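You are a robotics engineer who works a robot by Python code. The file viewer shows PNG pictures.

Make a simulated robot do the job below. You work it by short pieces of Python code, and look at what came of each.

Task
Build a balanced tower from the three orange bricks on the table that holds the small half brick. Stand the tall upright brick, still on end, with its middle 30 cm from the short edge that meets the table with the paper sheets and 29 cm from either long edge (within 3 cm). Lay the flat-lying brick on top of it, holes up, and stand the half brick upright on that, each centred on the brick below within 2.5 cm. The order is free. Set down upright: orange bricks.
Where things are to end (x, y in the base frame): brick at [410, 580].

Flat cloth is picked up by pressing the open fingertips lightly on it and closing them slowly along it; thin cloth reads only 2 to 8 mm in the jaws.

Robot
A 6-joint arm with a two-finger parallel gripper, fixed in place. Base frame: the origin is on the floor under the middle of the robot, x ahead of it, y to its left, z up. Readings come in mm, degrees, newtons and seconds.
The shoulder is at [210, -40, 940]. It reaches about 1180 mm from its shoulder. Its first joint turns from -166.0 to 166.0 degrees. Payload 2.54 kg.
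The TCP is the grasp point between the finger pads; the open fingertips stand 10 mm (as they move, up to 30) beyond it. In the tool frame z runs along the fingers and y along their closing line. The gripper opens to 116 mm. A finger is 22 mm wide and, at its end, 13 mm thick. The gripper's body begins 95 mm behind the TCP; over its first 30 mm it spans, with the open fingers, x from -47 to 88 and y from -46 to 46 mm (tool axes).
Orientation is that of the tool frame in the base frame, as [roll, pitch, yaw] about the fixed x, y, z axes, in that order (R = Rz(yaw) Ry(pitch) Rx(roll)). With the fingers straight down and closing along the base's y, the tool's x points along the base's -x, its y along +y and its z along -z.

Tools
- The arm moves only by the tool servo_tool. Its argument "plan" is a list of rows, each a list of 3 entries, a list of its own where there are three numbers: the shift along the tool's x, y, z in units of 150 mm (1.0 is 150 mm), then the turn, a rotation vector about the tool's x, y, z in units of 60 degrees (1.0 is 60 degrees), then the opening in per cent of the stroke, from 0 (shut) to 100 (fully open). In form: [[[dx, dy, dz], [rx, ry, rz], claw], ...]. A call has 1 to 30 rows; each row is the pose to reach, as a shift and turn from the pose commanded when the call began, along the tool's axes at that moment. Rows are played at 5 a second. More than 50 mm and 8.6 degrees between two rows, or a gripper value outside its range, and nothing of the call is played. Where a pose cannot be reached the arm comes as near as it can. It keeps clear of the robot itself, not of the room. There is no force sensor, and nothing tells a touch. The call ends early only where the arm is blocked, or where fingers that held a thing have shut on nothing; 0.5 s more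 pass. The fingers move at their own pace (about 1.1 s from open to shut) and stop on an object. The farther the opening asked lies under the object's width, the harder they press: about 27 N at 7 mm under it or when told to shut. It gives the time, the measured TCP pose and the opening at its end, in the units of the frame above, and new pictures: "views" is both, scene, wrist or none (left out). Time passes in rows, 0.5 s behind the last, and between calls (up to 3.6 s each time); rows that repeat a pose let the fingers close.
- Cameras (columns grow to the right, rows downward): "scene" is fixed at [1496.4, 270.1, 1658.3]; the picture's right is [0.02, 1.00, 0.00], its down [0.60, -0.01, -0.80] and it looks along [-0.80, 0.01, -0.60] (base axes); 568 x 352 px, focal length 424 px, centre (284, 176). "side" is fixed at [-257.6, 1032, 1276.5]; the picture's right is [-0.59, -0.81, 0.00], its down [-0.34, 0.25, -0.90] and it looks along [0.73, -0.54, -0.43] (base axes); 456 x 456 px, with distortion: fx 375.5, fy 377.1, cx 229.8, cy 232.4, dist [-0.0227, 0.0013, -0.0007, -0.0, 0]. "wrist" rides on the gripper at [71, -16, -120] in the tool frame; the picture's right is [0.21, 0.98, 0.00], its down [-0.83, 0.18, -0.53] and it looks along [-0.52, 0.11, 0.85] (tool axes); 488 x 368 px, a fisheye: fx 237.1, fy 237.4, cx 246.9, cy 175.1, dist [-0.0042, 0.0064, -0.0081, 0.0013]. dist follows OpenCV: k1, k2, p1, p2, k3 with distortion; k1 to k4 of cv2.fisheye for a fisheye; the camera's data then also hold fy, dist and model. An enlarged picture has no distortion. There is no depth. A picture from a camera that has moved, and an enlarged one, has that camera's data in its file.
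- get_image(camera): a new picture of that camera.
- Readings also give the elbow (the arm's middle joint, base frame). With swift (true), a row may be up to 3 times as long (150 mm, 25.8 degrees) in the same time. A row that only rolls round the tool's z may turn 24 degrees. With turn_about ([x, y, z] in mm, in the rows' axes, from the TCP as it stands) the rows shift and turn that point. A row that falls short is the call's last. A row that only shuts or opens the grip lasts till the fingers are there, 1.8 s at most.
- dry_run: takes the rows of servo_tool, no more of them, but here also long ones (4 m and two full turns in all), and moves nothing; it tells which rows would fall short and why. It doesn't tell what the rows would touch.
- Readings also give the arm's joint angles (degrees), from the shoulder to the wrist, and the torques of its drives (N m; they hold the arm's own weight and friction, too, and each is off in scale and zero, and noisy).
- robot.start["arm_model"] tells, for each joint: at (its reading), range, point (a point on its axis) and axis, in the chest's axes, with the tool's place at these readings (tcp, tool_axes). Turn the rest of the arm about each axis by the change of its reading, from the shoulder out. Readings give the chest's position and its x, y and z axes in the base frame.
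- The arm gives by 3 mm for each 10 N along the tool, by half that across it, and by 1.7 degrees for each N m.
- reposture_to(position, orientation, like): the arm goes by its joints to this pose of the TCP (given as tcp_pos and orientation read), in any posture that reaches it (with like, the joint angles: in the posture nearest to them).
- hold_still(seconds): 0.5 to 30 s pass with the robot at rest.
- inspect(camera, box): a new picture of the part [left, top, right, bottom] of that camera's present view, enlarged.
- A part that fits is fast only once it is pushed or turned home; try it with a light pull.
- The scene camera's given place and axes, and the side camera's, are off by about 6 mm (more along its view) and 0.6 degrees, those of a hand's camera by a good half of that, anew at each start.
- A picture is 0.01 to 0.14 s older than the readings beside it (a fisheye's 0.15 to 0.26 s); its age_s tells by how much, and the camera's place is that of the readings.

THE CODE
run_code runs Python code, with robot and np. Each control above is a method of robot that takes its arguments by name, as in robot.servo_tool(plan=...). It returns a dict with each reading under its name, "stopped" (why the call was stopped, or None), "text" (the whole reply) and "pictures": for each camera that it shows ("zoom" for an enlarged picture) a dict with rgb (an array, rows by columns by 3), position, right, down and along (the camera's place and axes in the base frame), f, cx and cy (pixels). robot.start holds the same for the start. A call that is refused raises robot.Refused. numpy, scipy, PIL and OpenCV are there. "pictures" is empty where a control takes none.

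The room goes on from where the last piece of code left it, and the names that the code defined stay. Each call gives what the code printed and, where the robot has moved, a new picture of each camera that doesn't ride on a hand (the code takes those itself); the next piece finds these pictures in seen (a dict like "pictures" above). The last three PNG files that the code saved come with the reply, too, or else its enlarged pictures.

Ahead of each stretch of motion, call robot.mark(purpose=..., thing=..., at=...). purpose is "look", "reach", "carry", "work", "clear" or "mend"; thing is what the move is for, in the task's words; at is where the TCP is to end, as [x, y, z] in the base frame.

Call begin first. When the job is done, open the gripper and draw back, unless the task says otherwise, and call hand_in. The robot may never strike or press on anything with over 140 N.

Request:
begin()

```text
The code runs in /workdir/runs/start0.
clock: 0.0
tcp_pos: [-5.8, 564.6, 1154.8]
orientation: [180.0, -0.1, 180.0]
opening: 116.0
joint angles: [-109.8, 19.3, 0.0, 83.8, 0.0, 89.9, 109.8]
joint torques: [-0.17, -24.32, 0.44, -16.38, 0.18, 0.2, -0.09]
elbow: [158.0, 95.3, 1361.4]
chest position: [210.3, 2.0, 939.3]
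chest axes: [[1.0, -0.0002, -0.0003], [0.0002, 1.0, -0.0013], [0.0003, 0.0013, 1.0]]
at 0 s; pictures: scene, side
```

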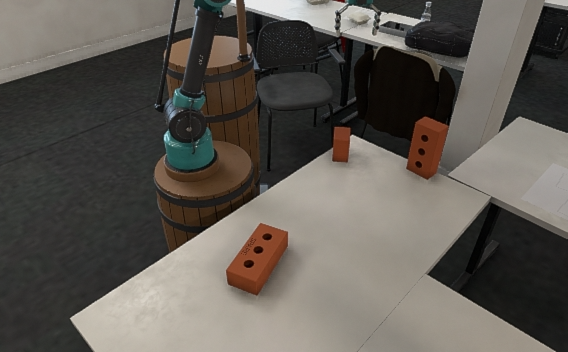

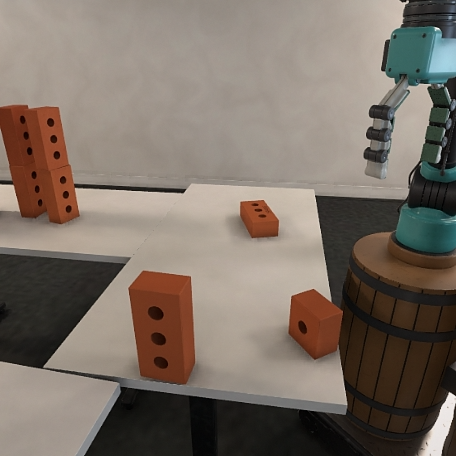

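```python
print({k:v for k,v in robot.start.items() if k not in('pictures','text')})
for k,p in robot.start['pictures'].items():
    print(k,{a:b for a,b in p.items() if a!='rgb'})
from PIL import Image
r=robot.get_image(camera='wrist')
print(r['text'])
for k,p in r['pictures'].items():
    print(k,{a:b for a,b in p.items() if a!='rgb'})
    Image.fromarray(p['rgb']).resize((976,736),Image.LANCZOS).save('w.png')
Image.fromarray(robot.start['pictures']['scene']['rgb']).resize((1704,1056),Image.LANCZOS).save('sc.png')
Image.fromarray(robot.start['pictures']['side']['rgb']).resize((1368,1368),Image.LANCZOS).save('sd.png')
```

```text
{'stopped': None, 'clock': 0.0, 'tcp_pos': [-5.8, 564.6, 1154.8], 'orientation': [180.0, -0.1, 180.0], 'opening': 116.0, 'joint angles': [-109.8, 19.3, 0.0, 83.8, 0.0, 89.9, 109.8], 'joint torques': [-0.17, -24.32, 0.44, -16.38, 0.18, 0.2, -0.09], 'elbow': [158.0, 95.3, 1361.4], 'chest position': [210.3, 2.0, 939.3], 'chest axes': [[1.0, -0.0002, -0.0003], [0.0002, 1.0, -0.0013], [0.0003, 0.0013, 1.0]], 'arm_model': {'at': [-109.75, 19.3, 0.0, 83.83, -0.03, 89.94, 109.78], 'range': [[-164.0, 164.0], [-52.0, 84.0], [0.0, 0.0], [28.0, 167.0], [-164.0, 164.0], [-115.0, 115.0], [-172.0, 172.0]], 'point': [[-0.2, -41.0, -159.3], [-0.3, -41.2, 0.7], [-15.2, 0.1, 126.8], [-50.1, 96.7, 421.0], [-182.8, 466.1, 463.9], [-216.6, 560.2, 464.0], [-216.5, 560.4, 399.0]], 'axis': [[0.0003, 0.0013, -1.0], [0.0, 0.0, 0.0], [0.0, 0.0, 0.0], [0.0, 0.0, 0.0], [-0.3379, 0.9412, 0.0011], [-0.9412, -0.3379, -0.0012], [0.0003, 0.0025, -1.0]], 'slides': [False, False, False, False, False, False, False], 'tcp': [-216.5, 560.8, 219.0], 'tool_axes': [[-1.0, 0.0005, -0.0003], [0.0005, 1.0, 0.0025], [0.0003, 0.0025, -1.0]]}}
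scene {'position': array([1496.4,  270.1, 1658.3]), 'right': array([0.0163, 0.9999, 0.    ]), 'down': array([ 0.6   , -0.0098, -0.7999]), 'along': array([-0.7998,  0.013 , -0.6001]), 'f': 423.8, 'cx': 284.0, 'cy': 176.0, 'age_s': 0.074}
wrist {'position': array([ -76.6,  548. , 1277.6]), 'right': array([-0.2146,  0.9768,  0.0021]), 'down': array([0.826 , 0.1804, 0.5341]), 'along': array([ 0.5212,  0.1164, -0.8455]), 'f': 237.1, 'cx': 246.9, 'cy': 175.1, 'fy': 237.4, 'dist': array([-0.0042,  0.0064, -0.0081,  0.0013]), 'model': 'fisheye', 'age_s': 0.25}
side {'position': array([-257.6, 1032. , 1276.5]), 'right': array([-0.5922, -0.8058,  0.    ]), 'down': array([-0.3433,  0.2523, -0.9047]), 'along': array([ 0.729 , -0.5357, -0.426 ]), 'f': 375.5, 'cx': 229.8, 'cy': 232.4, 'fy': 377.1, 'dist': array([-0.0227,  0.0013, -0.0007, -0.    ,  0.    ]), 'model': 'radial', 'age_s': 0.084}
taken
wrist {'position': array([ -76.6,  548. , 1277.6]), 'right': array([-0.2146,  0.9768,  0.0021]), 'down': array([0.826 , 0.1804, 0.5341]), 'along': array([ 0.5212,  0.1164, -0.8455]), 'f': 237.1, 'cx': 246.9, 'cy': 175.1, 'fy': 237.4, 'dist': array([-0.0042,  0.0064, -0.0081,  0.0013]), 'model': 'fisheye', 'age_s': 0.25}
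at 0 s; pictures: w.png, sc.png, sd.png
```

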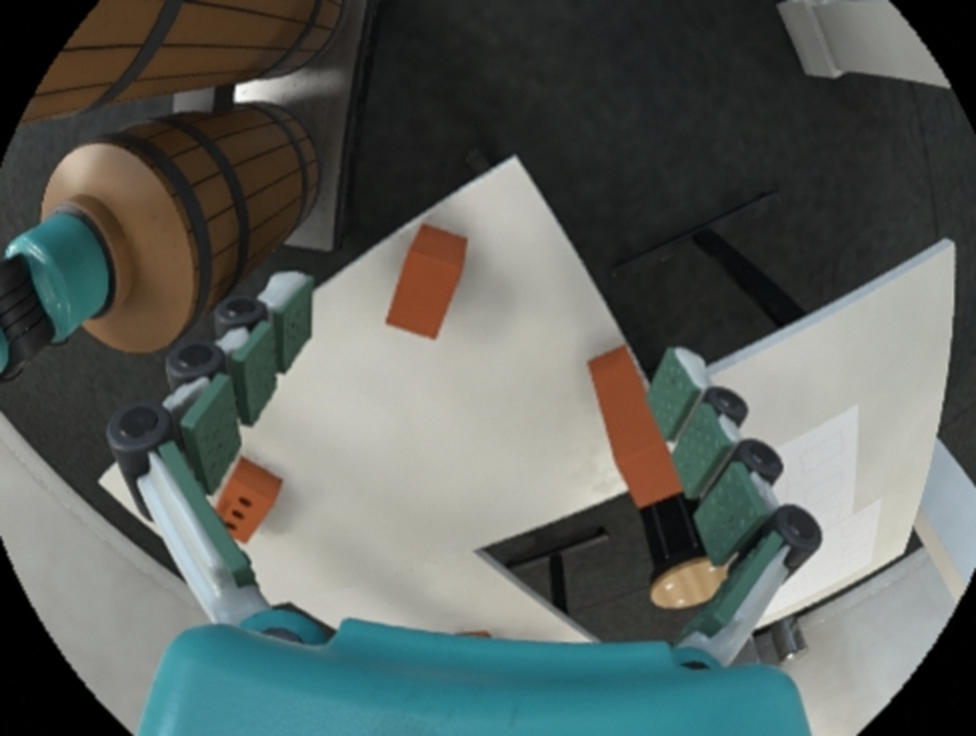

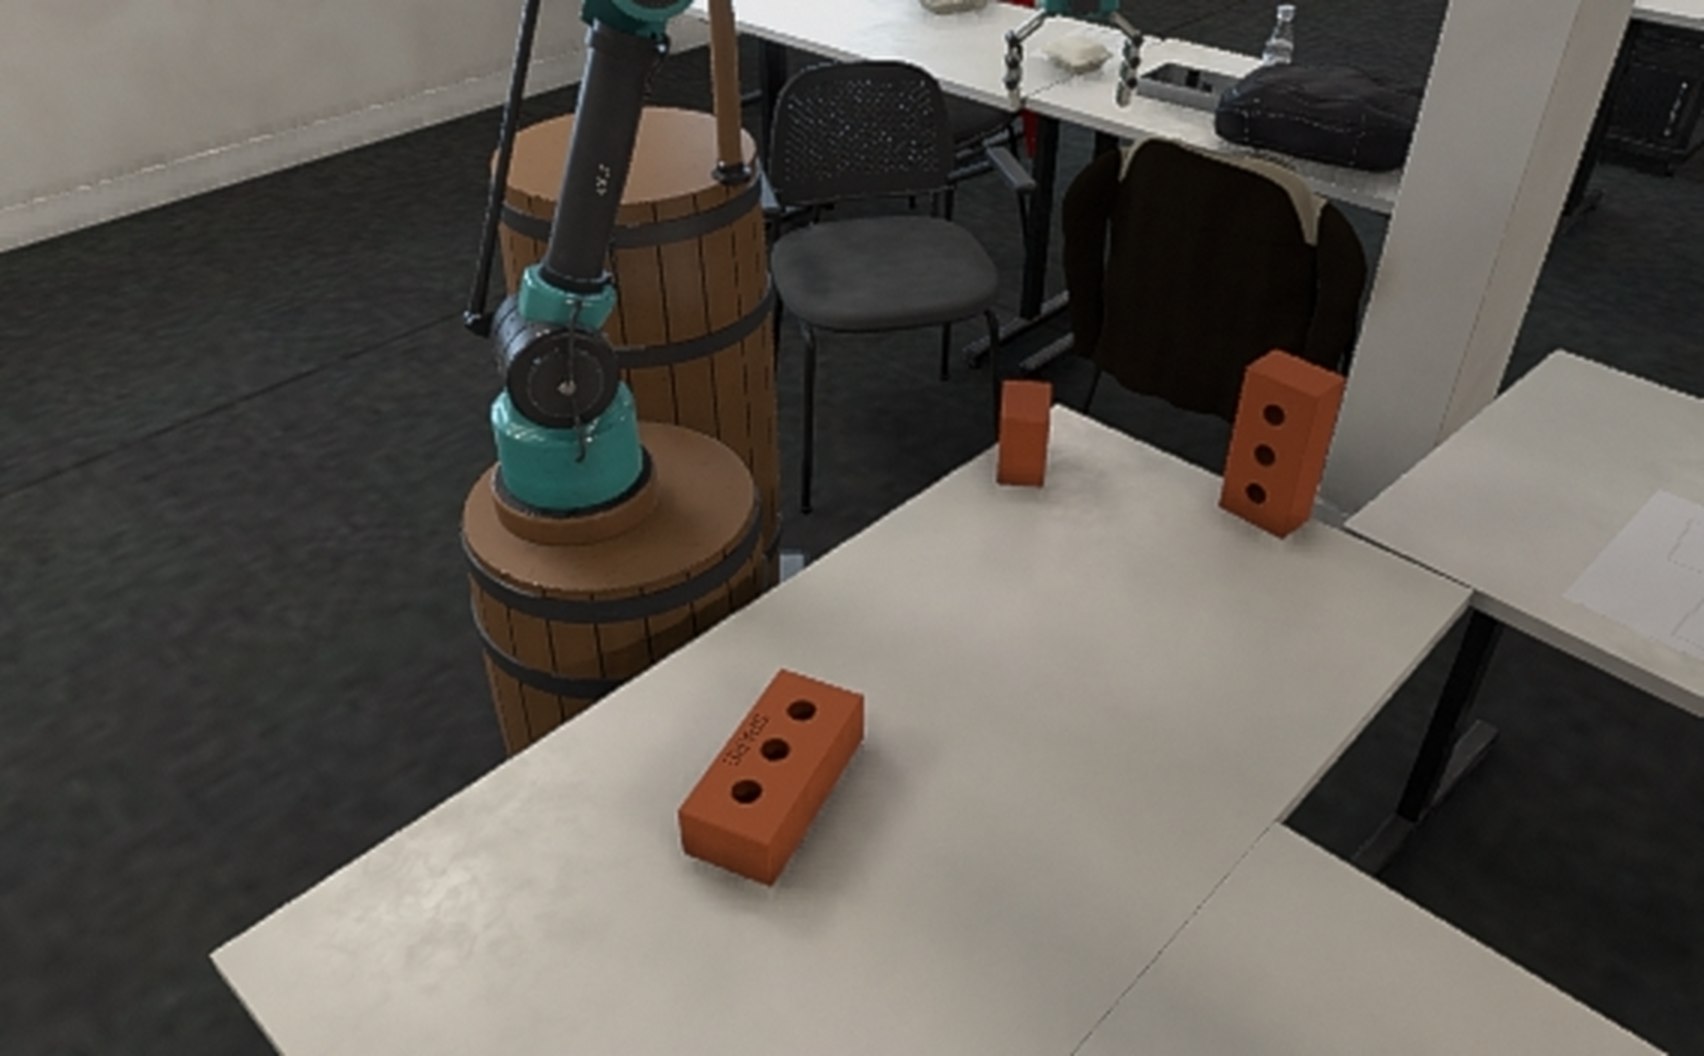

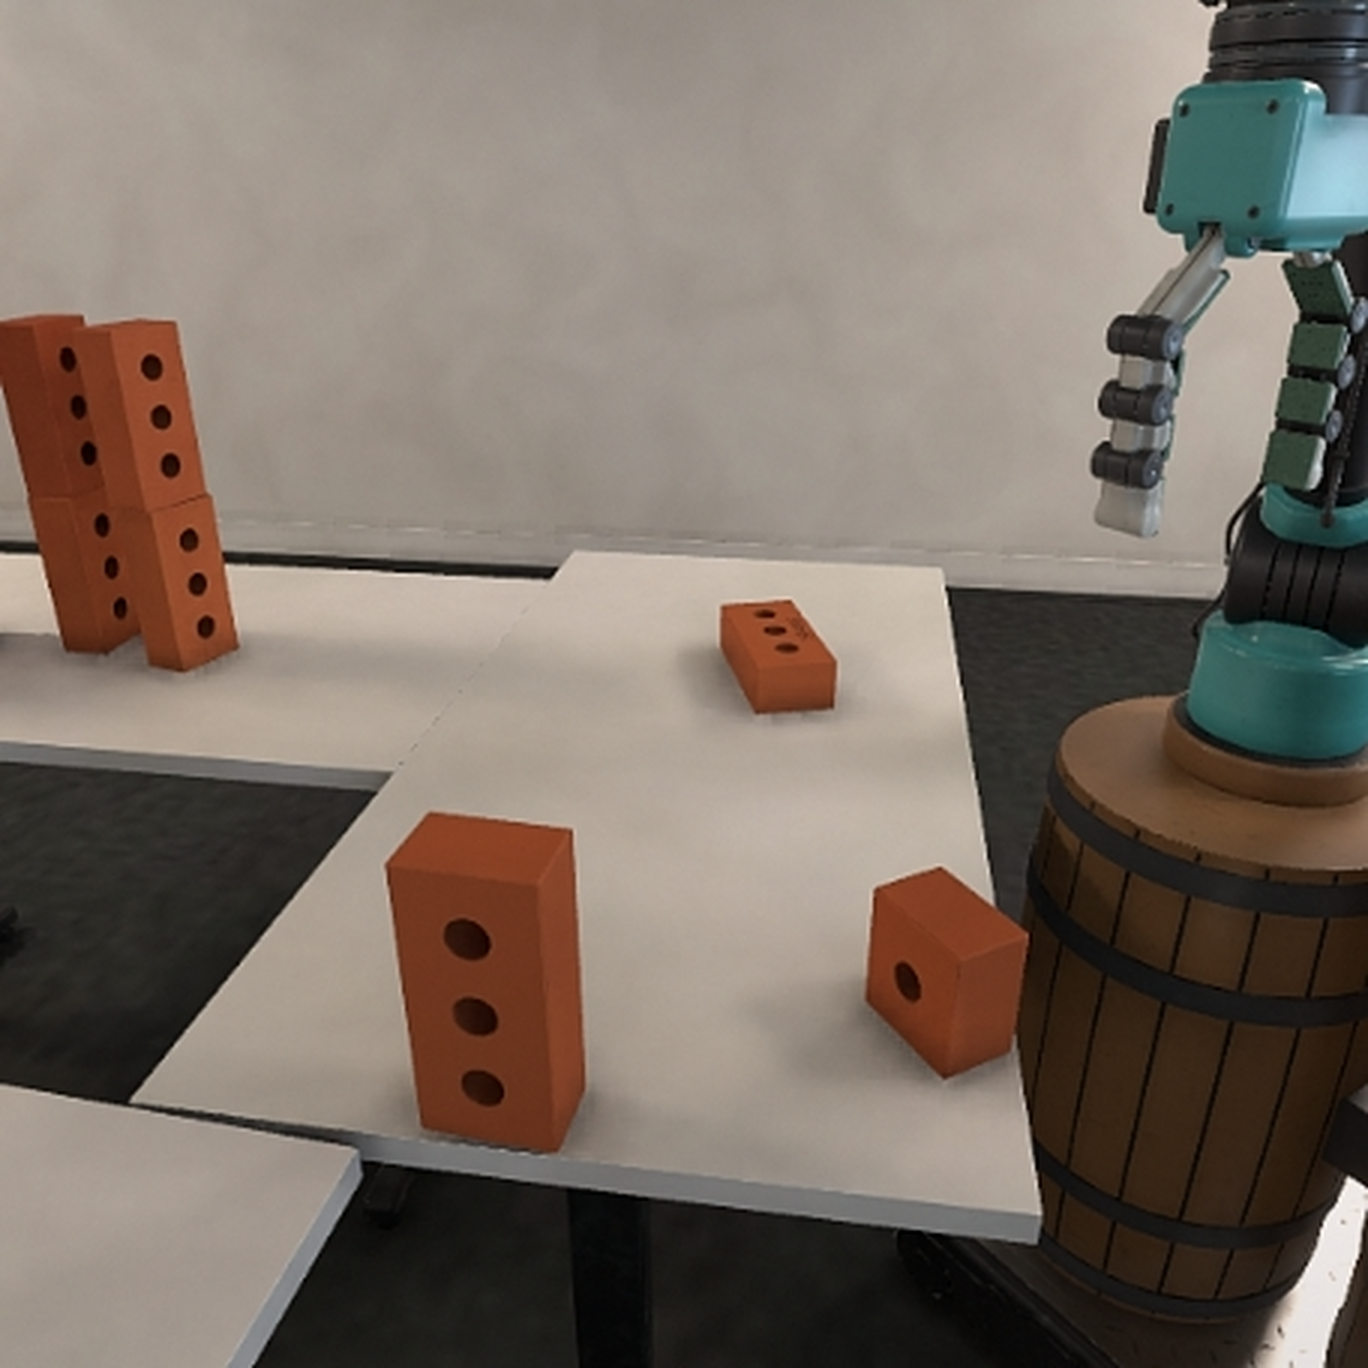

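```python
Z={}
def zoom(name,cam,box):
    r=robot.inspect(camera=cam,box=box)
    p=r['pictures']['zoom']; Z[name]=p
    print(name,p['rgb'].shape,{a:b for a,b in p.items() if a!='rgb'})
    Image.fromarray(p['rgb']).save(name+'.png')
    return p
zoom('sc_tall','scene',[385,105,470,190])
zoom('sc_half','scene',[310,112,375,177])
zoom('sc_flat','scene',[212,214,302,304])
```

```text
sc_tall (352, 568, 3) {'position': array([1496.4,  270.1, 1658.3]), 'right': array([0.0163, 0.9999, 0.    ]), 'down': array([ 0.6   , -0.0098, -0.7999]), 'along': array([-0.7998,  0.013 , -0.6001]), 'f': 1755.0, 'cx': -310.3, 'cy': 294.0, 'age_s': 0.074}
sc_half (352, 568, 3) {'position': array([1496.4,  270.1, 1658.3]), 'right': array([0.0163, 0.9999, 0.    ]), 'down': array([ 0.6   , -0.0098, -0.7999]), 'along': array([-0.7998,  0.013 , -0.6001]), 'f': 2295.0, 'cx': -32.8, 'cy': 346.6, 'age_s': 0.074}
sc_flat (352, 568, 3) {'position': array([1496.4,  270.1, 1658.3]), 'right': array([0.0163, 0.9999, 0.    ]), 'down': array([ 0.6   , -0.0098, -0.7999]), 'along': array([-0.7998,  0.013 , -0.6001]), 'f': 1657.5, 'cx': 389.6, 'cy': -148.6, 'age_s': 0.074}
at 0 s; pictures: sc_tall.png, sc_half.png, sc_flat.png
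```

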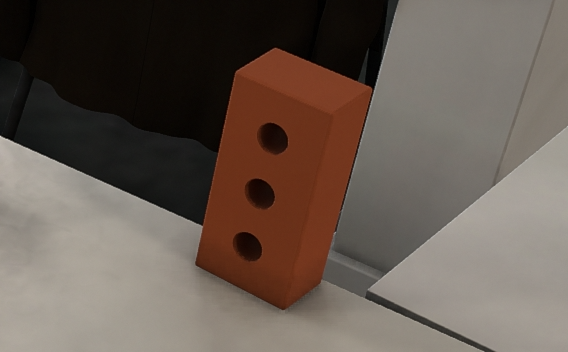

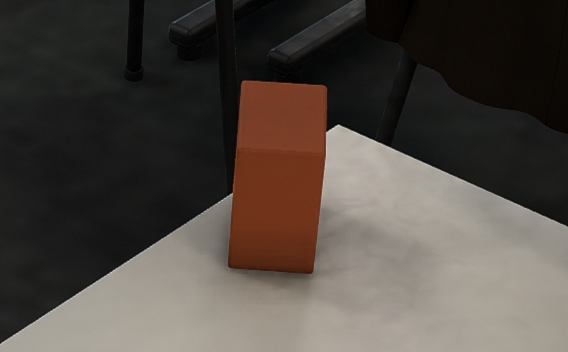

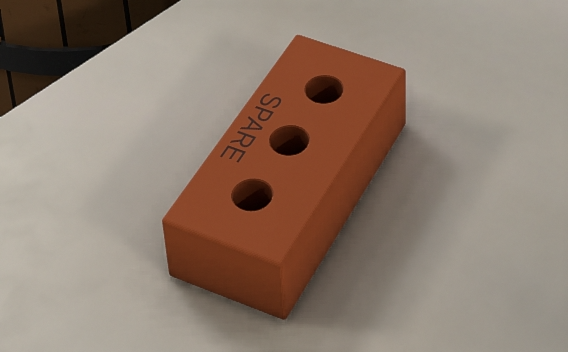

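```python
zoom('sd_tall','side',[98,262,228,392])
zoom('sd_half','side',[275,283,359,367])
zoom('sd_flat','side',[222,180,298,256])
```

```text
sd_tall (456, 456, 3) {'position': array([-257.6, 1032. , 1276.5]), 'right': array([-0.5922, -0.8058,  0.    ]), 'down': array([-0.3433,  0.2523, -0.9047]), 'along': array([ 0.729 , -0.5357, -0.426 ]), 'f': 1307.5, 'cx': 462.2, 'cy': -102.4, 'age_s': 0.084}
sd_half (456, 456, 3) {'position': array([-257.6, 1032. , 1276.5]), 'right': array([-0.5922, -0.8058,  0.    ]), 'down': array([-0.3433,  0.2523, -0.9047]), 'along': array([ 0.729 , -0.5357, -0.426 ]), 'f': 2020.6, 'cx': -243.5, 'cy': -270.9, 'age_s': 0.084}
sd_flat (456, 456, 3) {'position': array([-257.6, 1032. , 1276.5]), 'right': array([-0.5922, -0.8058,  0.    ]), 'down': array([-0.3433,  0.2523, -0.9047]), 'along': array([ 0.729 , -0.5357, -0.426 ]), 'f': 2251.7, 'cx': 46.6, 'cy': 313.8, 'age_s': 0.084}
at 0 s; pictures: sd_tall.png, sd_half.png, sd_flat.png
```

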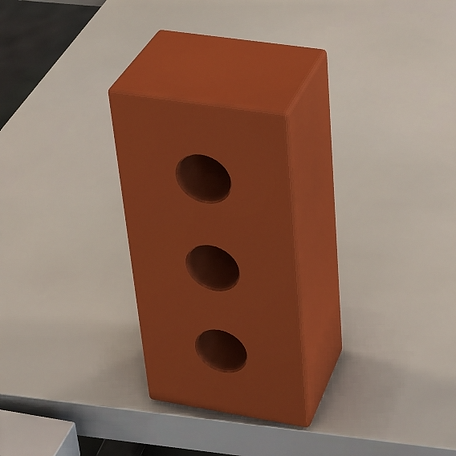

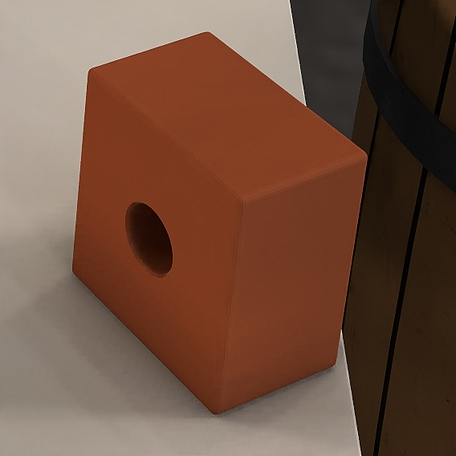

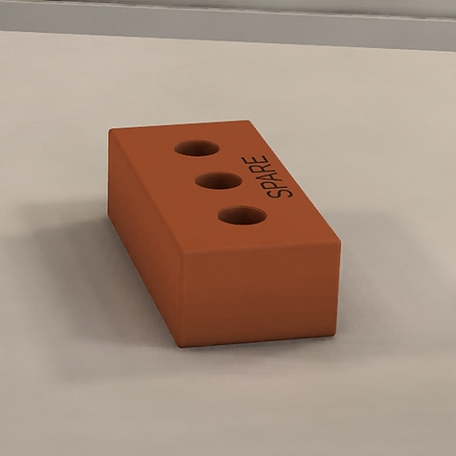

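```python
zoom('w_half','wrist',[175,65,285,180])
zoom('w_tall','wrist',[270,165,370,265])
zoom('w_flat','wrist',[90,215,160,285])
```

```text
w_half (488, 488, 3) {'position': array([ -76.6,  548. , 1277.6]), 'right': array([-0.2146,  0.9768,  0.0021]), 'down': array([0.826 , 0.1804, 0.5341]), 'along': array([ 0.5212,  0.1164, -0.8455]), 'f': 903.7, 'cx': 317.8, 'cy': 468.3, 'age_s': 0.25}
w_tall (488, 488, 3) {'position': array([ -76.6,  548. , 1277.6]), 'right': array([-0.2146,  0.9768,  0.0021]), 'down': array([0.826 , 0.1804, 0.5341]), 'along': array([ 0.5212,  0.1164, -0.8455]), 'f': 960.7, 'cx': -94.2, 'cy': 54.3, 'age_s': 0.25}
w_flat (488, 488, 3) {'position': array([ -76.6,  548. , 1277.6]), 'right': array([-0.2146,  0.9768,  0.0021]), 'down': array([0.826 , 0.1804, 0.5341]), 'along': array([ 0.5212,  0.1164, -0.8455]), 'f': 1035.1, 'cx': 889.4, 'cy': -159.5, 'age_s': 0.25}
at 0 s; pictures: w_half.png, w_tall.png, w_flat.png
```

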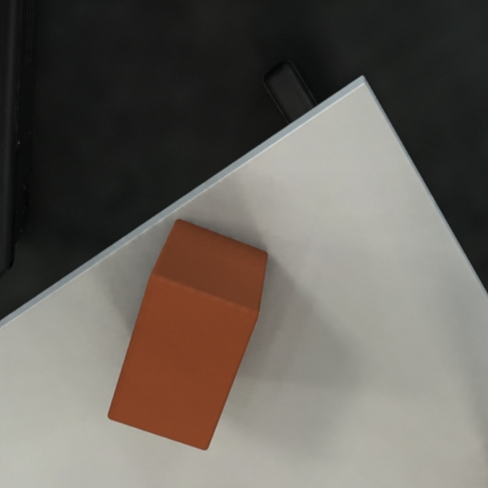

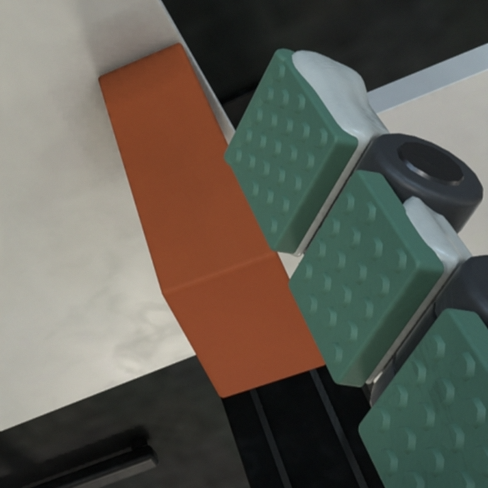

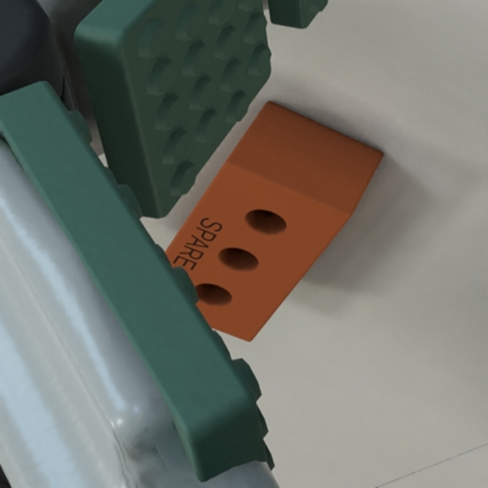

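```python
a=zoom('sc_c1','scene',[440,165,520,215])
b=zoom('sc_c2','scene',[50,295,130,345])
c=zoom('sc_c3','scene',[390,250,470,300])
d=zoom('sd_c1','side',[20,335,96,411])
e=zoom('sd_c0','side',[300,365,376,441])
f=zoom('sd_c2','side',[280,150,356,226])
g=zoom('sd_c3','side',[100,220,176,296])
h=zoom('sd_c4','side',[155,150,231,226])
Image.fromarray(np.vstack([a['rgb'],b['rgb'],c['rgb']])).save('m1.png')
Image.fromarray(np.vstack([np.hstack([d['rgb'],e['rgb']]),np.hstack([f['rgb'],g['rgb']])])).save('m2.png')
```

```text
sc_c1 (352, 568, 3) {'position': array([1496.4,  270.1, 1658.3]), 'right': array([0.0163, 0.9999, 0.    ]), 'down': array([ 0.6   , -0.0098, -0.7999]), 'along': array([-0.7998,  0.013 , -0.6001]), 'f': 2983.5, 'cx': -1095.8, 'cy': 77.4, 'age_s': 0.074}
sc_c2 (352, 568, 3) {'position': array([1496.4,  270.1, 1658.3]), 'right': array([0.0163, 0.9999, 0.    ]), 'down': array([ 0.6   , -0.0098, -0.7999]), 'along': array([-0.7998,  0.013 , -0.6001]), 'f': 2983.5, 'cx': 1649.8, 'cy': -837.8, 'age_s': 0.074}
sc_c3 (352, 568, 3) {'position': array([1496.4,  270.1, 1658.3]), 'right': array([0.0163, 0.9999, 0.    ]), 'down': array([ 0.6   , -0.0098, -0.7999]), 'along': array([-0.7998,  0.013 , -0.6001]), 'f': 2983.5, 'cx': -743.8, 'cy': -521.0, 'age_s': 0.074}
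sd_c1 (456, 456, 3) {'position': array([-257.6, 1032. , 1276.5]), 'right': array([-0.5922, -0.8058,  0.    ]), 'down': array([-0.3433,  0.2523, -0.9047]), 'along': array([ 0.729 , -0.5357, -0.426 ]), 'f': 2194.4, 'cx': 1241.5, 'cy': -598.9, 'age_s': 0.084}
sd_c0 (456, 456, 3) {'position': array([-257.6, 1032. , 1276.5]), 'right': array([-0.5922, -0.8058,  0.    ]), 'down': array([-0.3433,  0.2523, -0.9047]), 'along': array([ 0.729 , -0.5357, -0.426 ]), 'f': 2208.5, 'cx': -414.2, 'cy': -780.0, 'age_s': 0.084}
sd_c2 (456, 456, 3) {'position': array([-257.6, 1032. , 1276.5]), 'right': array([-0.5922, -0.8058,  0.    ]), 'down': array([-0.3433,  0.2523, -0.9047]), 'along': array([ 0.729 , -0.5357, -0.426 ]), 'f': 2239.5, 'cx': -299.5, 'cy': 492.2, 'age_s': 0.084}
sd_c3 (456, 456, 3) {'position': array([-257.6, 1032. , 1276.5]), 'right': array([-0.5922, -0.8058,  0.    ]), 'down': array([-0.3433,  0.2523, -0.9047]), 'along': array([ 0.729 , -0.5357, -0.426 ]), 'f': 2239.5, 'cx': 777.0, 'cy': 75.0, 'age_s': 0.084}
sd_c4 (456, 456, 3) {'position': array([-257.6, 1032. , 1276.5]), 'right': array([-0.5922, -0.8058,  0.    ]), 'down': array([-0.3433,  0.2523, -0.9047]), 'along': array([ 0.729 , -0.5357, -0.426 ]), 'f': 2251.7, 'cx': 448.9, 'cy': 493.4, 'age_s': 0.084}
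at 0 s; pictures: sd_c4.png, m1.png, m2.png
```

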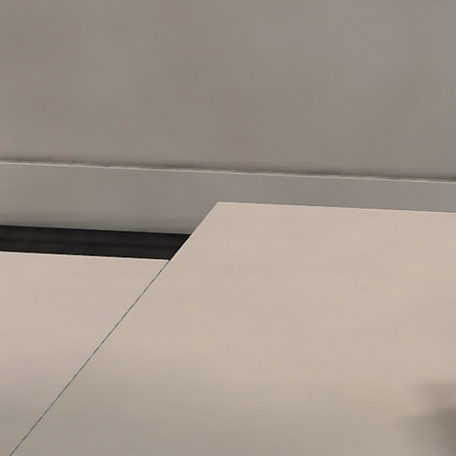

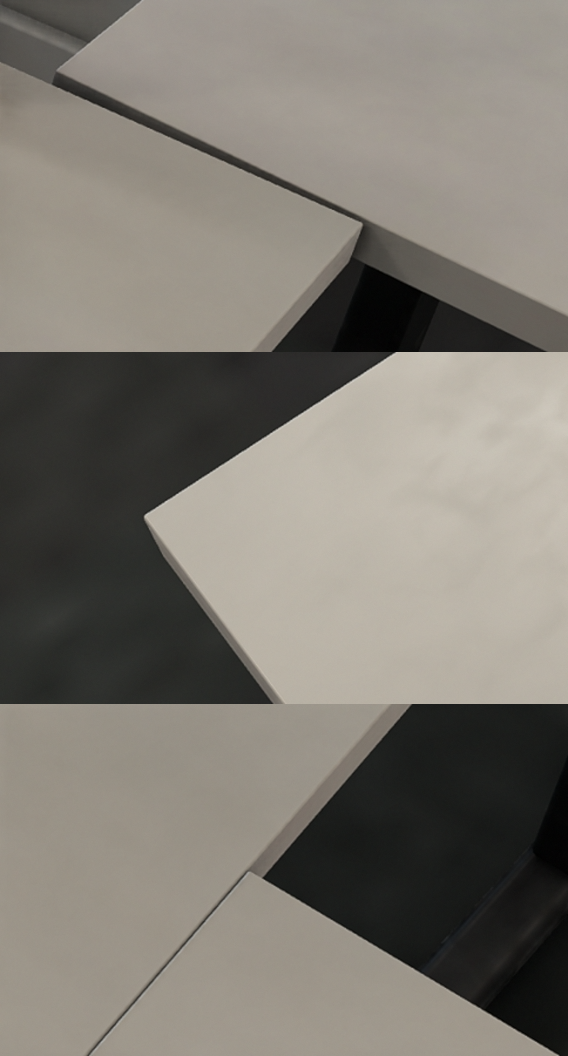

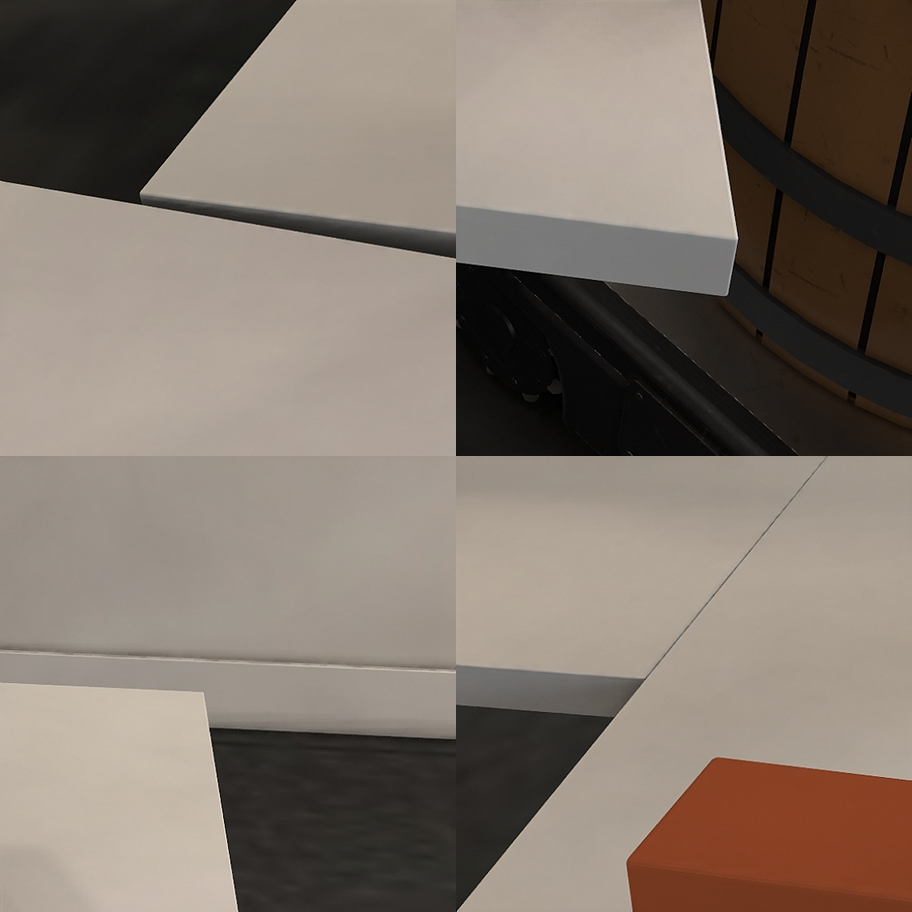

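```python
from scipy.spatial.transform import Rotation as Rot
from scipy.optimize import least_squares
def ray(p,u,v):
    d=p['along']+p['right']*(u-p['cx'])/p['f']+p['down']*(v-p['cy'])/p['f']
    return np.array(p['position'],float),d/np.linalg.norm(d)
def tri(obs):
    A=np.zeros((3,3));b=np.zeros(3);rs=[]
    for n,u,v in obs:
        o,d=ray(Z[n],u,v);M=np.eye(3)-np.outer(d,d);A+=M;b+=M@o;rs.append((o,M))
    x=np.linalg.solve(A,b)
    return x.round(1),[round(float(np.linalg.norm(M@(x-o))),1) for o,M in rs]
P={
'c0':[('sc_half',338.5,125),('sd_c0',281.5,238),('w_half',365,79)],
'c1':[('sc_c1',362,222),('sd_c1',140.5,192)],
'c2':[('sc_c2',144.5,164),('sd_c2',204,236)],
'c3':[('sc_c3',249,167),('sd_c3',189,224)],
'tall_a':[('sc_tall',235,71),('sd_tall',327,49),('w_tall',163,292)],
'tall_b':[('sc_tall',332,114),('sd_tall',160,29),('w_tall',221,398)],
'tall_c':[('sc_tall',373,88),('sd_tall',107.5,91)],
'tall_d':[('sc_tall',276,47),('sd_tall',287,115)],
'tall_a0':[('sc_tall',195,264),('sd_tall',342.5,349),('w_tall',98,77)],
'half_a':[('sc_half',241,80),('sd_half',367.5,156),('w_half',152,274)],
'half_b':[('sc_half',327.5,85),('sd_half',243,198),('w_half',259,312)],
'half_c':[('sc_half',326,154),('sd_half',89,68),('w_half',207,451)],
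'half_d':[('sc_half',236,149),('sd_half',209,30.5),('w_half',107,418)],
'flat_a':[('sc_flat',298,34),('sd_flat',341,241)],
'flat_b':[('sc_flat',406,69),('sd_flat',183,253),('w_flat',351,213)],
'flat_c':[('sc_flat',281,264),('sd_flat',108.5,128.5),('w_flat',250,342)],
'flat_d':[('sc_flat',162,219),('sd_flat',249.5,119.5)],
}
for k,o in P.items(): print(k,*tri(o))
a=zoom('sc_grip','scene',[322,0,392,44])
b=zoom('sd_grip','side',[355,85,456,186])
c=zoom('w_c3','wrist',[205,240,275,310])
```

```text
c0 [ -5.4 589.  733.5] [11.1, 7.7, 8.0]
c1 [391.7 999.7 733.3] [3.5, 3.5]
c2 [ 842.6 -262.5  718.9] [2.4, 2.4]
c3 [717.3 681.2 725.5] [2.9, 2.9]
tall_a [236.7 748.1 933.9] [7.7, 8.6, 6.5]
tall_b [304.8 807.2 933.9] [7.1, 8.8, 7.2]
tall_c [256.9 854.8 931.3] [5.3, 5.3]
tall_d [190.  795.  931.6] [6.4, 6.4]
tall_a0 [236.6 749.6 737.3] [8.2, 8.9, 8.7]
half_a [ 94.2 495.9 831.3] [11.4, 8.3, 8.4]
half_b [102.4 554.2 833.3] [9.3, 7.4, 7.4]
half_c [191.8 540.5 832.9] [9.0, 7.8, 7.8]
half_d [183.6 481.7 831.3] [10.1, 7.9, 8.0]
flat_a [567.3 218.6 783.7] [4.5, 4.5]
flat_b [610.1 301.8 787.5] [5.7, 6.5, 6.7]
flat_c [789.6 214.8 787.3] [5.1, 7.0, 7.1]
flat_d [746.1 130.9 782.4] [3.9, 3.9]
sc_grip (352, 568, 3) {'position': array([1496.4,  270.1, 1658.3]), 'right': array([0.0163, 0.9999, 0.    ]), 'down': array([ 0.6   , -0.0098, -0.7999]), 'along': array([-0.7998,  0.013 , -0.6001]), 'f': 3390.3, 'cx': -300.0, 'cy': 1408.0, 'age_s': 0.074}
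sd_grip (456, 456, 3) {'position': array([-257.6, 1032. , 1276.5]), 'right': array([-0.5922, -0.8058,  0.    ]), 'down': array([-0.3433,  0.2523, -0.9047]), 'along': array([ 0.729 , -0.5357, -0.426 ]), 'f': 1659.0, 'cx': -554.5, 'cy': 657.7, 'age_s': 0.084}
w_c3 (488, 488, 3) {'position': array([ -76.6,  548. , 1277.6]), 'right': array([-0.2146,  0.9768,  0.0021]), 'down': array([0.826 , 0.1804, 0.5341]), 'along': array([ 0.5212,  0.1164, -0.8455]), 'f': 1331.7, 'cx': 288.3, 'cy': -374.1, 'age_s': 0.25}
at 0 s; pictures: sc_grip.png, sd_grip.png, w_c3.png
```

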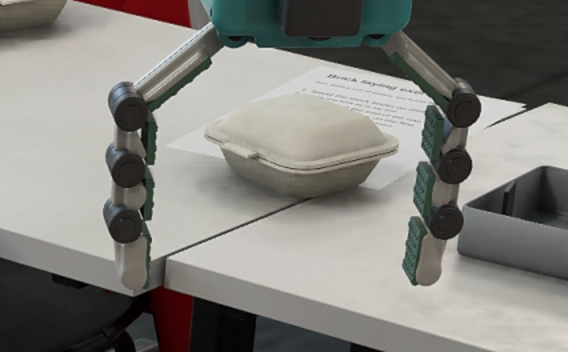

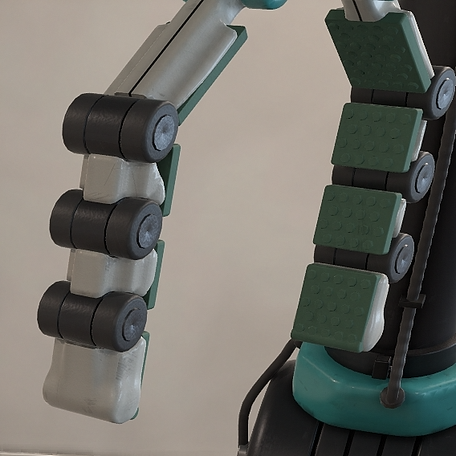

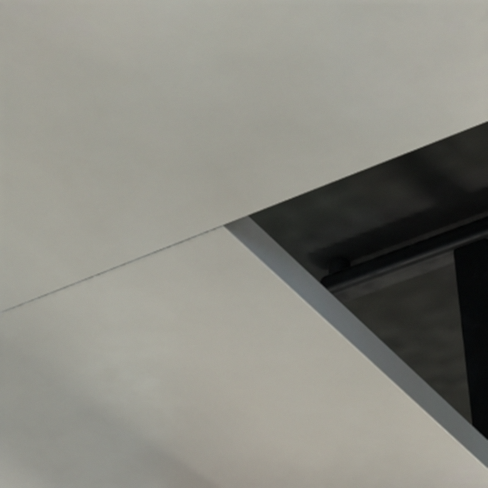

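```python
def camof(n): return {'sc':'scene','sd':'side','w':'wrist'}[n.split('_')[0]]
def cpose(p,c):
    R=np.array([p['right'],p['down'],p['along']],float).T
    U,_,Vt=np.linalg.svd(R);R=U@Vt
    return np.array(p['position'],float)+R@c[:3], R@Rot.from_rotvec(np.radians(c[3:])).as_matrix()
def proj(p,c,X):
    o,R=cpose(p,c);q=(np.atleast_2d(X)-o)@R
    return np.c_[p['cx']+p['f']*q[:,0]/q[:,2],p['cy']+p['f']*q[:,1]/q[:,2]]
def corner(x,y,yaw,a,b,z,s):
    t=np.radians(yaw);u=np.array([np.cos(t),np.sin(t)]);v=np.array([-u[1],u[0]])
    q=np.array([x,y])+s[0]*a/2*u+s[1]*b/2*v
    return np.array([q[0],q[1],z])
init=dict(zt=730,L=198,W=92,H=65,tx=247,ty=801,tyaw=41,hx=143,hy=518,hyaw=-9,hA=91,hB=60,hC=98,fx=678,fy=216,fyaw=-26,fL=198,fW=92,fH=62,
 c0x=-5,c0y=589,c1x=391,c1y=1000,c2x=842,c2y=-262,c3x=717,c3y=681)
def pt(g,k):
    if k[0]=='T': return corner(g['tx'],g['ty'],g['tyaw'],g['W'],g['H'],g['zt']+g['L']*k[3],k[1:3])
    if k[0]=='H': return corner(g['hx'],g['hy'],g['hyaw'],g['hA'],g['hB'],g['zt']+g['hC']*k[3],k[1:3])
    if k[0]=='F': return corner(g['fx'],g['fy'],g['fyaw'],g['fL'],g['fW'],g['zt']+g['fH']*k[3],k[1:3])
    if k[0]=='C': return np.array([g[k[1]+'x'],g[k[1]+'y'],g['zt']])
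    if k[0]=='X': return np.array(k[1:],float)
OB=[]
mp={'tall_a':('T',-1,-1,1),'tall_b':('T',1,-1,1),'tall_c':('T',1,1,1),'tall_d':('T',-1,1,1),'tall_a0':('T',-1,-1,0),
'half_a':('H',-1,-1,1),'half_b':('H',-1,1,1),'half_c':('H',1,1,1),'half_d':('H',1,-1,1),
'flat_a':('F',-1,-1,1),'flat_b':('F',-1,1,1),'flat_c':('F',1,1,1),'flat_d':('F',1,-1,1),
'c0':('C','c0'),'c1':('C','c1'),'c2':('C','c2'),'c3':('C','c3')}
for k,o in P.items():
    for n,u,v in o: OB.append((mp[k],n,u,v,1.5))
OB+=[(('T',1,-1,0),'sc_tall',284,310,1.5),(('T',1,1,0),'sc_tall',322,283,1.5),(('T',1,1,0),'sd_tall',149,397,1.5),(('T',-1,1,0),'sd_tall',307,429,1.5),(('T',-1,1,0),'w_tall',181,42,1.5),
(('H',1,-1,0),'sc_half',228,267,1.5),(('H',1,1,0),'sc_half',313,274,1.5),(('H',1,1,0),'sd_half',71.5,273,1.5),(('H',-1,1,0),'sd_half',216,417,1.5),(('H',-1,-1,0),'sd_half',336,365,1.5),(('H',-1,-1,0),'w_half',177,218,1.5),(('H',-1,1,0),'w_half',268,252,1.5),
(('F',1,-1,0),'sc_flat',169,275,1.5),(('F',1,1,0),'sc_flat',285,320,1.5),(('F',-1,1,0),'sc_flat',405.5,123,1.5),(('F',-1,-1,0),'sd_flat',335.5,335,1.5),(('F',-1,1,0),'sd_flat',180,348,1.5),(('F',1,1,0),'sd_flat',107,212,1.5),(('F',-1,-1,0),'w_flat',270,100,2),(('F',-1,1,0),'w_flat',384,153,2),
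(('C','c3'),'w_c3',223,225,1.5),
(('X',5.2,506.6,1144.8),'sd_grip',291,338,6),(('X',-16.8,506.6,1144.8),'sd_grip',362,351,6),
(('X',5.2,622.6,1144.8),'sc_grip',414,286,5),(('X',-16.8,622.6,1144.8),'sc_grip',402,268,5),(('X',5.2,506.6,1144.8),'sc_grip',149,290,5)]
def solve(init,OB,extra=None,verbose=True):
    names=list(init)
    def unpack(x):
        return dict(zip(names,x[18:])),{'scene':x[:6],'side':x[6:12],'wrist':x[12:18]}
    def res(x):
        g,C=unpack(x);r=[]
        for k,n,u,v,s in OB:
            r+=list((proj(Z[n],C[camof(n)],pt(g,k))[0]-[u,v])/s)
        r+=list(C['scene']/[4,4,8,.4,.4,.4])+list(C['side']/[4,4,8,.4,.4,.4])+list(C['wrist']/[2.2,2.2,3,.22,.22,.22])
        if extra: r+=extra(g,C)
        return np.array(r)
    s=least_squares(res,np.r_[np.zeros(18),[init[n] for n in names]])
    g,C=unpack(s.x);sd=np.sqrt(np.diag(np.linalg.pinv(s.jac.T@s.jac)))
    if verbose:
        print('cost',s.cost,'n',len(s.fun))
        print({n:(round(g[n],1),round(e,1)) for n,e in zip(names,sd[18:].tolist())} if 0 else ', '.join(f'{n}={g[n]:.1f}({e:.1f})' for n,e in zip(names,sd[18:])))
        for k in C: print(k,C[k].round(2))
        for i,o in enumerate(OB):
            e=s.fun[2*i:2*i+2]
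            if np.abs(e).max()>1.7: print(o,(e*o[4]).round(1))
    return g,C
g,C=solve(init,OB)
c0=pt(g,('C','c0'))[:2];c1=pt(g,('C','c1'))[:2];c2=pt(g,('C','c2'))[:2]
u=(c1-c0)/np.linalg.norm(c1-c0);v=(c2-c0)/np.linalg.norm(c2-c0)
print(np.linalg.norm(c1-c0),np.linalg.norm(c2-c0),u@v,np.degrees(np.arctan2(u[1],u[0])),(c0+c1)/2+300*v)
```

```text
cost 31.250395857779246 n 158
zt=728.2(2.0), L=199.1(0.9), W=91.2(0.6), H=59.1(0.6), tx=259.8(1.7), ty=802.8(1.7), tyaw=40.5(0.3), hx=147.5(1.4), hy=519.3(1.2), hyaw=-8.9(0.2), hA=90.8(0.6), hB=58.5(0.4), hC=99.3(0.6), fx=685.7(3.2), fy=216.8(2.1), fyaw=-26.1(0.2), fL=199.3(1.1), fW=90.5(0.6), fH=58.4(0.5), c0x=-1.0(1.3), c0y=590.5(1.2), c1x=409.6(2.3), c1y=1000.8(2.5), c2x=849.6(4.2), c2y=-258.3(4.0), c3x=733.2(3.2), c3y=679.7(2.1)
scene [ 1.14 -2.08 -3.92 -0.43  0.25  0.51]
side [-0.38 -0.75  2.55  0.32 -0.12  0.05]
wrist [-0.32 -4.12  1.02  0.15 -0.2  -0.17]
(('C', 'c3'), 'sd_c3', 189, 224, 1.5) [-0.2 -3.1]
(('H', -1, -1, 1), 'sd_half', 367.5, 156, 1.5) [ 1.3 -2.7]
(('F', 1, 1, 0), 'sd_flat', 107, 212, 1.5) [1.4 2.9]
580.5500254382283 1201.6082812175687 0.0014540851957260607 44.97998088999991 [416.67549273 583.75332823]
at 0 s; pictures: none, as the robot has not moved
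```

```python
def Rpsi(psi): # fingers down, closing line along base direction psi
    return Rot.from_euler('xyz',[180,0,180+psi-90],degrees=True)
cmd={'p':np.array(robot.start['tcp_pos'],float),'R':Rot.from_euler('xyz',robot.start['orientation'],degrees=True),'o':100.0}
def bez(ctrl,n=400):
    from math import comb
    ctrl=np.array(ctrl,float);t=np.linspace(0,1,n)[:,None];m=len(ctrl)-1
    return sum(comb(m,i)*t**i*(1-t)**(m-i)*ctrl[i] for i in range(m+1))
def timed(pts,vmax=45,acc=14,vend=3,v0=3):
    pts=np.array(pts);s=np.r_[0,np.cumsum(np.linalg.norm(np.diff(pts,axis=0),axis=1))];L=s[-1]
    ss=np.linspace(0,L,2000);v=np.minimum(vmax,np.minimum(np.sqrt(v0**2+2*acc*ss),np.sqrt(vend**2+2*acc*(L-ss))))
    t=np.r_[0,np.cumsum(np.diff(ss)/(0.5*(v[1:]+v[:-1])))];n=int(np.ceil(t[-1]))
    sk=np.interp(np.arange(1,n+1)/n*t[-1],t,ss)
    return np.c_[[np.interp(sk,s,pts[:,i]) for i in range(3)]].T,sk/L
def poses(pts,Rend=None,oend=None,rspan=(0,1),ospan=(0,1),start=None,**kw):
    st=start or cmd
    Q,fr=timed(pts,**kw);R0=st['R'];rv=(R0.inv()*(R0 if Rend is None else Rend)).as_rotvec();o0=st['o'];o1=o0 if oend is None else oend
    cl=lambda f,sp:float(np.clip((f-sp[0])/(sp[1]-sp[0]),0,1))
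    return [dict(p=q,R=R0*Rot.from_rotvec(rv*cl(f,rspan)),o=o0+(o1-o0)*cl(f,ospan)) for q,f in zip(Q,fr)]
def rows(ps):
    out=[];prev=cmd;ms=mr=0
    for q in ps:
        ms=max(ms,np.linalg.norm(q['p']-prev['p']));mr=max(mr,np.degrees((prev['R'].inv()*q['R']).magnitude()));prev=q
        out.append([(cmd['R'].inv().apply(q['p']-cmd['p'])/150).tolist(),(np.degrees((cmd['R'].inv()*q['R']).as_rotvec())/60).tolist(),float(q['o'])])
    print('rows',len(out),'max step %.1f mm %.1f deg'%(ms,mr))
    return out
def go(ps,views=None):
    global last
    kw={'views':views} if views else {}
    r=robot.servo_tool(plan=rows(ps),**kw);last=r
    cmd.update(ps[-1])
    print('cmd',cmd['p'].round(1),cmd['R'].as_euler('xyz',degrees=True).round(1))
    print({k:r.get(k) for k in('stopped','clock','tcp_pos','orientation','opening','joint angles','joint torques')})
    if r['stopped']: print(r['text'])
    return r
T=np.array([257.5,801.5])
ps1=poses(bez([cmd['p'],[120,680,1135],[*T,1080],[*T,985]]),Rpsi(130.5),rspan=(0,0.9))
print(robot.dry_run(plan=rows(ps1))['text'])
zoom('w_x','wrist',[305,235,385,315]);
```

```text
rows 13 max step 41.8 mm 4.5 deg
every row is in reach
w_x (488, 488, 3) {'position': array([ -76.6,  548. , 1277.6]), 'right': array([-0.2146,  0.9768,  0.0021]), 'down': array([0.826 , 0.1804, 0.5341]), 'along': array([ 0.5212,  0.1164, -0.8455]), 'f': 947.3, 'cx': -241.9, 'cy': -249.4, 'age_s': 0.25}
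at 0 s; pictures: scene, side, w_x.png
```

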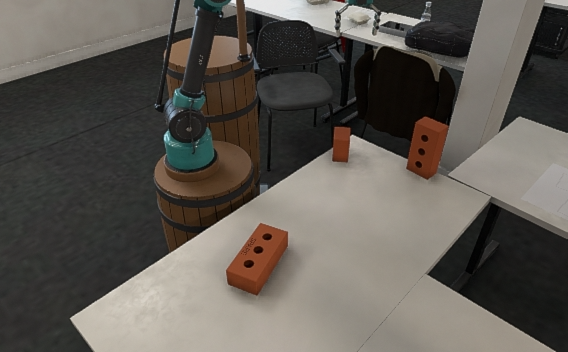

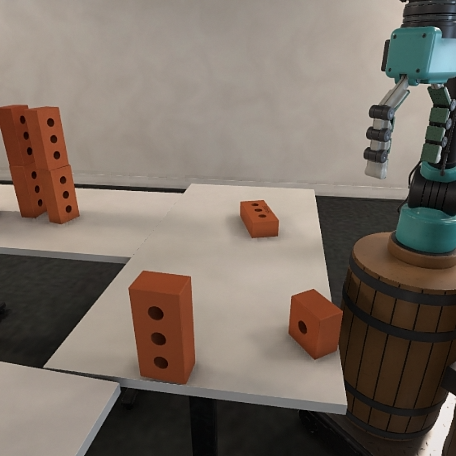

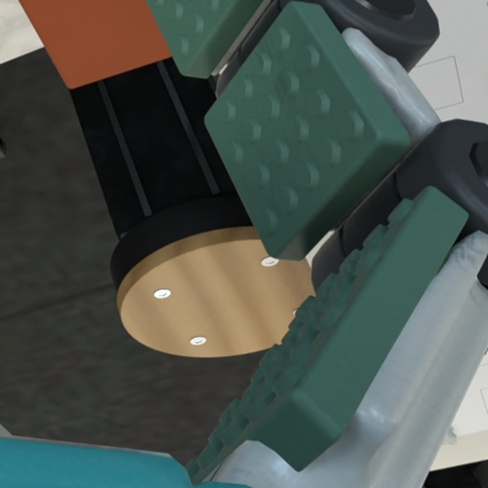

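```python
robot.mark(purpose='reach',thing='tall upright brick',at=[T[0],T[1],895])
r=go(ps1,'wrist')
Image.fromarray(r['pictures']['wrist']['rgb']).resize((976,736),Image.LANCZOS).save('w.png')
zoom('w_t2','wrist',[175,75,315,215]);
```

```text
rows 13 max step 41.8 mm 4.5 deg
cmd [257.5 801.5 985. ] [-180.     0.  -139.5]
{'stopped': None, 'clock': 3.7, 'tcp_pos': [257.1, 799.6, 989.3], 'orientation': [180.0, 0.2, -139.6], 'opening': 116.0, 'joint angles': [-86.8, 50.3, 0.0, 88.3, -0.2, 89.7, 46.4], 'joint torques': [-0.78, -38.26, 0.67, -16.93, 0.19, 0.15, -0.06]}
w_t2 (488, 488, 3) {'position': array([ 213. ,  740.8, 1110.5]), 'right': array([-7.972e-01,  6.038e-01, -1.000e-04]), 'down': array([0.5088, 0.6718, 0.5382]), 'along': array([ 0.325 ,  0.429 , -0.8428]), 'f': 752.1, 'cx': 250.9, 'cy': 352.5, 'age_s': 0.223}
at 4 s; pictures: scene, side, w.png, w_t2.png
```

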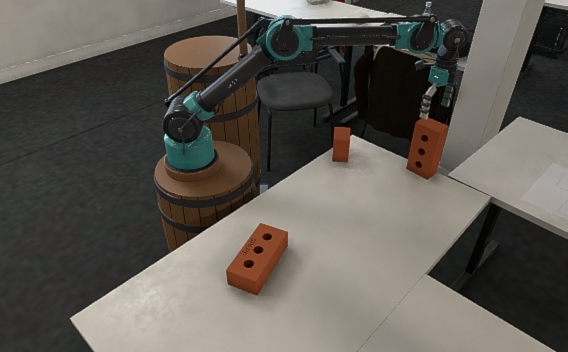

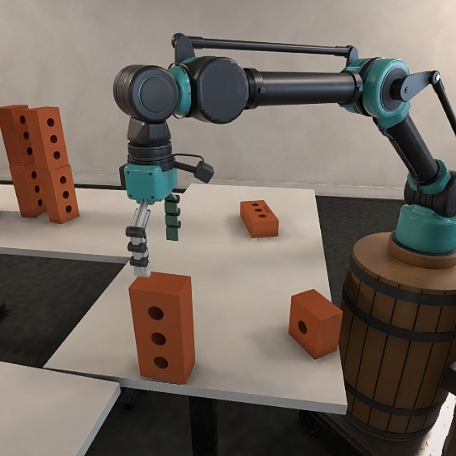

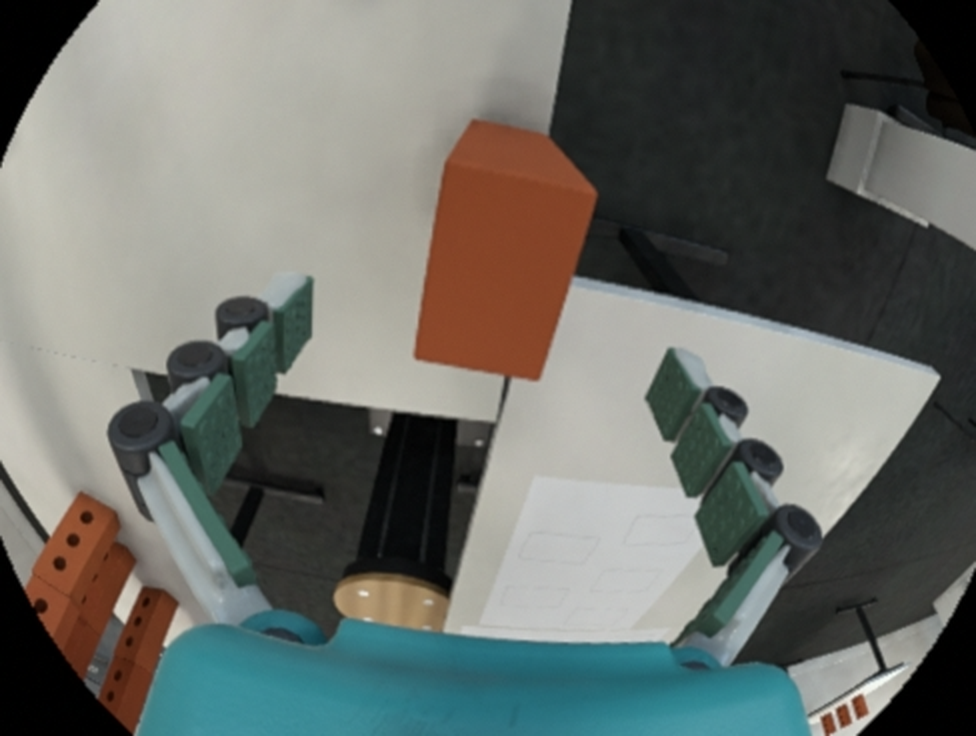

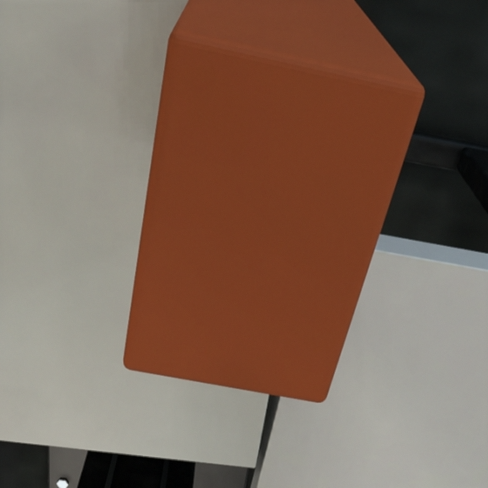

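```python
OB+=[(('T',-1,-1,1),'w_t2',168.5,35,2.5),(('T',-1,1,1),'w_t2',426,90,2.5),(('T',1,1,1),'w_t2',325.5,403.5,2.5),(('T',1,-1,1),'w_t2',122.5,368,2.5),(('C','c1'),'w_t2',254,467,2)]
g,C=solve(init,OB)
print(r['text'])
zoom('sd_g2','side',[105,190,215,300]);zoom('sc_g2','scene',[400,75,480,140]);
```

```text
cost 33.79437169587726 n 168
zt=728.6(1.5), L=199.0(0.7), W=91.1(0.5), H=59.6(0.5), tx=259.1(1.2), ty=803.1(0.9), tyaw=40.9(0.2), hx=147.1(1.2), hy=519.7(1.1), hyaw=-8.9(0.2), hA=90.7(0.5), hB=58.5(0.4), hC=99.2(0.5), fx=685.3(2.6), fy=217.6(1.9), fyaw=-26.1(0.2), fL=199.3(0.9), fW=90.4(0.6), fH=58.3(0.5), c0x=-1.3(1.0), c0y=590.8(1.0), c1x=409.0(1.6), c1y=1001.1(1.3), c2x=849.3(3.5), c2y=-257.0(3.3), c3x=732.5(2.4), c3y=680.2(1.5)
scene [ 1.7  -2.42 -2.88 -0.43  0.25  0.49]
side [-0.09 -0.57  2.35  0.32 -0.15  0.04]
wrist [-0.17 -4.72  1.33  0.11 -0.17 -0.17]
(('C', 'c3'), 'sd_c3', 189, 224, 1.5) [-0.1 -3.3]
(('H', -1, -1, 1), 'sd_half', 367.5, 156, 1.5) [ 1.3 -2.7]
(('F', 1, 1, 0), 'sd_flat', 107, 212, 1.5) [1.4 2.9]
clock: 3.7
tcp_pos: [257.1, 799.6, 989.3]
orientation: [180.0, 0.2, -139.6]
opening: 116.0
joint angles: [-86.8, 50.3, 0.0, 88.3, -0.2, 89.7, 46.4]
joint torques: [-0.78, -38.26, 0.67, -16.93, 0.19, 0.15, -0.06]
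elbow: [232.1, 302.5, 1224.8]
joints allow a turn about the tool's z of: [120.0, -210.0]
chest position: [211.0, 2.2, 938.4]
chest axes: [[1.0, 0.0, -0.0005], [0.0, 1.0, -0.0022], [0.0005, 0.0022, 1.0]]
sd_g2 (456, 456, 3) {'position': array([-257.6, 1032. , 1276.5]), 'right': array([-0.5922, -0.8058,  0.    ]), 'down': array([-0.3433,  0.2523, -0.9047]), 'along': array([ 0.729 , -0.5357, -0.426 ]), 'f': 1550.7, 'cx': 517.2, 'cy': 175.7, 'age_s': 0.091}
sc_g2 (352, 568, 3) {'position': array([1496.4,  270.1, 1658.3]), 'right': array([0.0163, 0.9999, 0.    ]), 'down': array([ 0.6   , -0.0098, -0.7999]), 'along': array([-0.7998,  0.013 , -0.6001]), 'f': 2295.0, 'cx': -560.8, 'cy': 547.0, 'age_s': 0.081}
at 4 s; pictures: sd_g2.png, sc_g2.png
```

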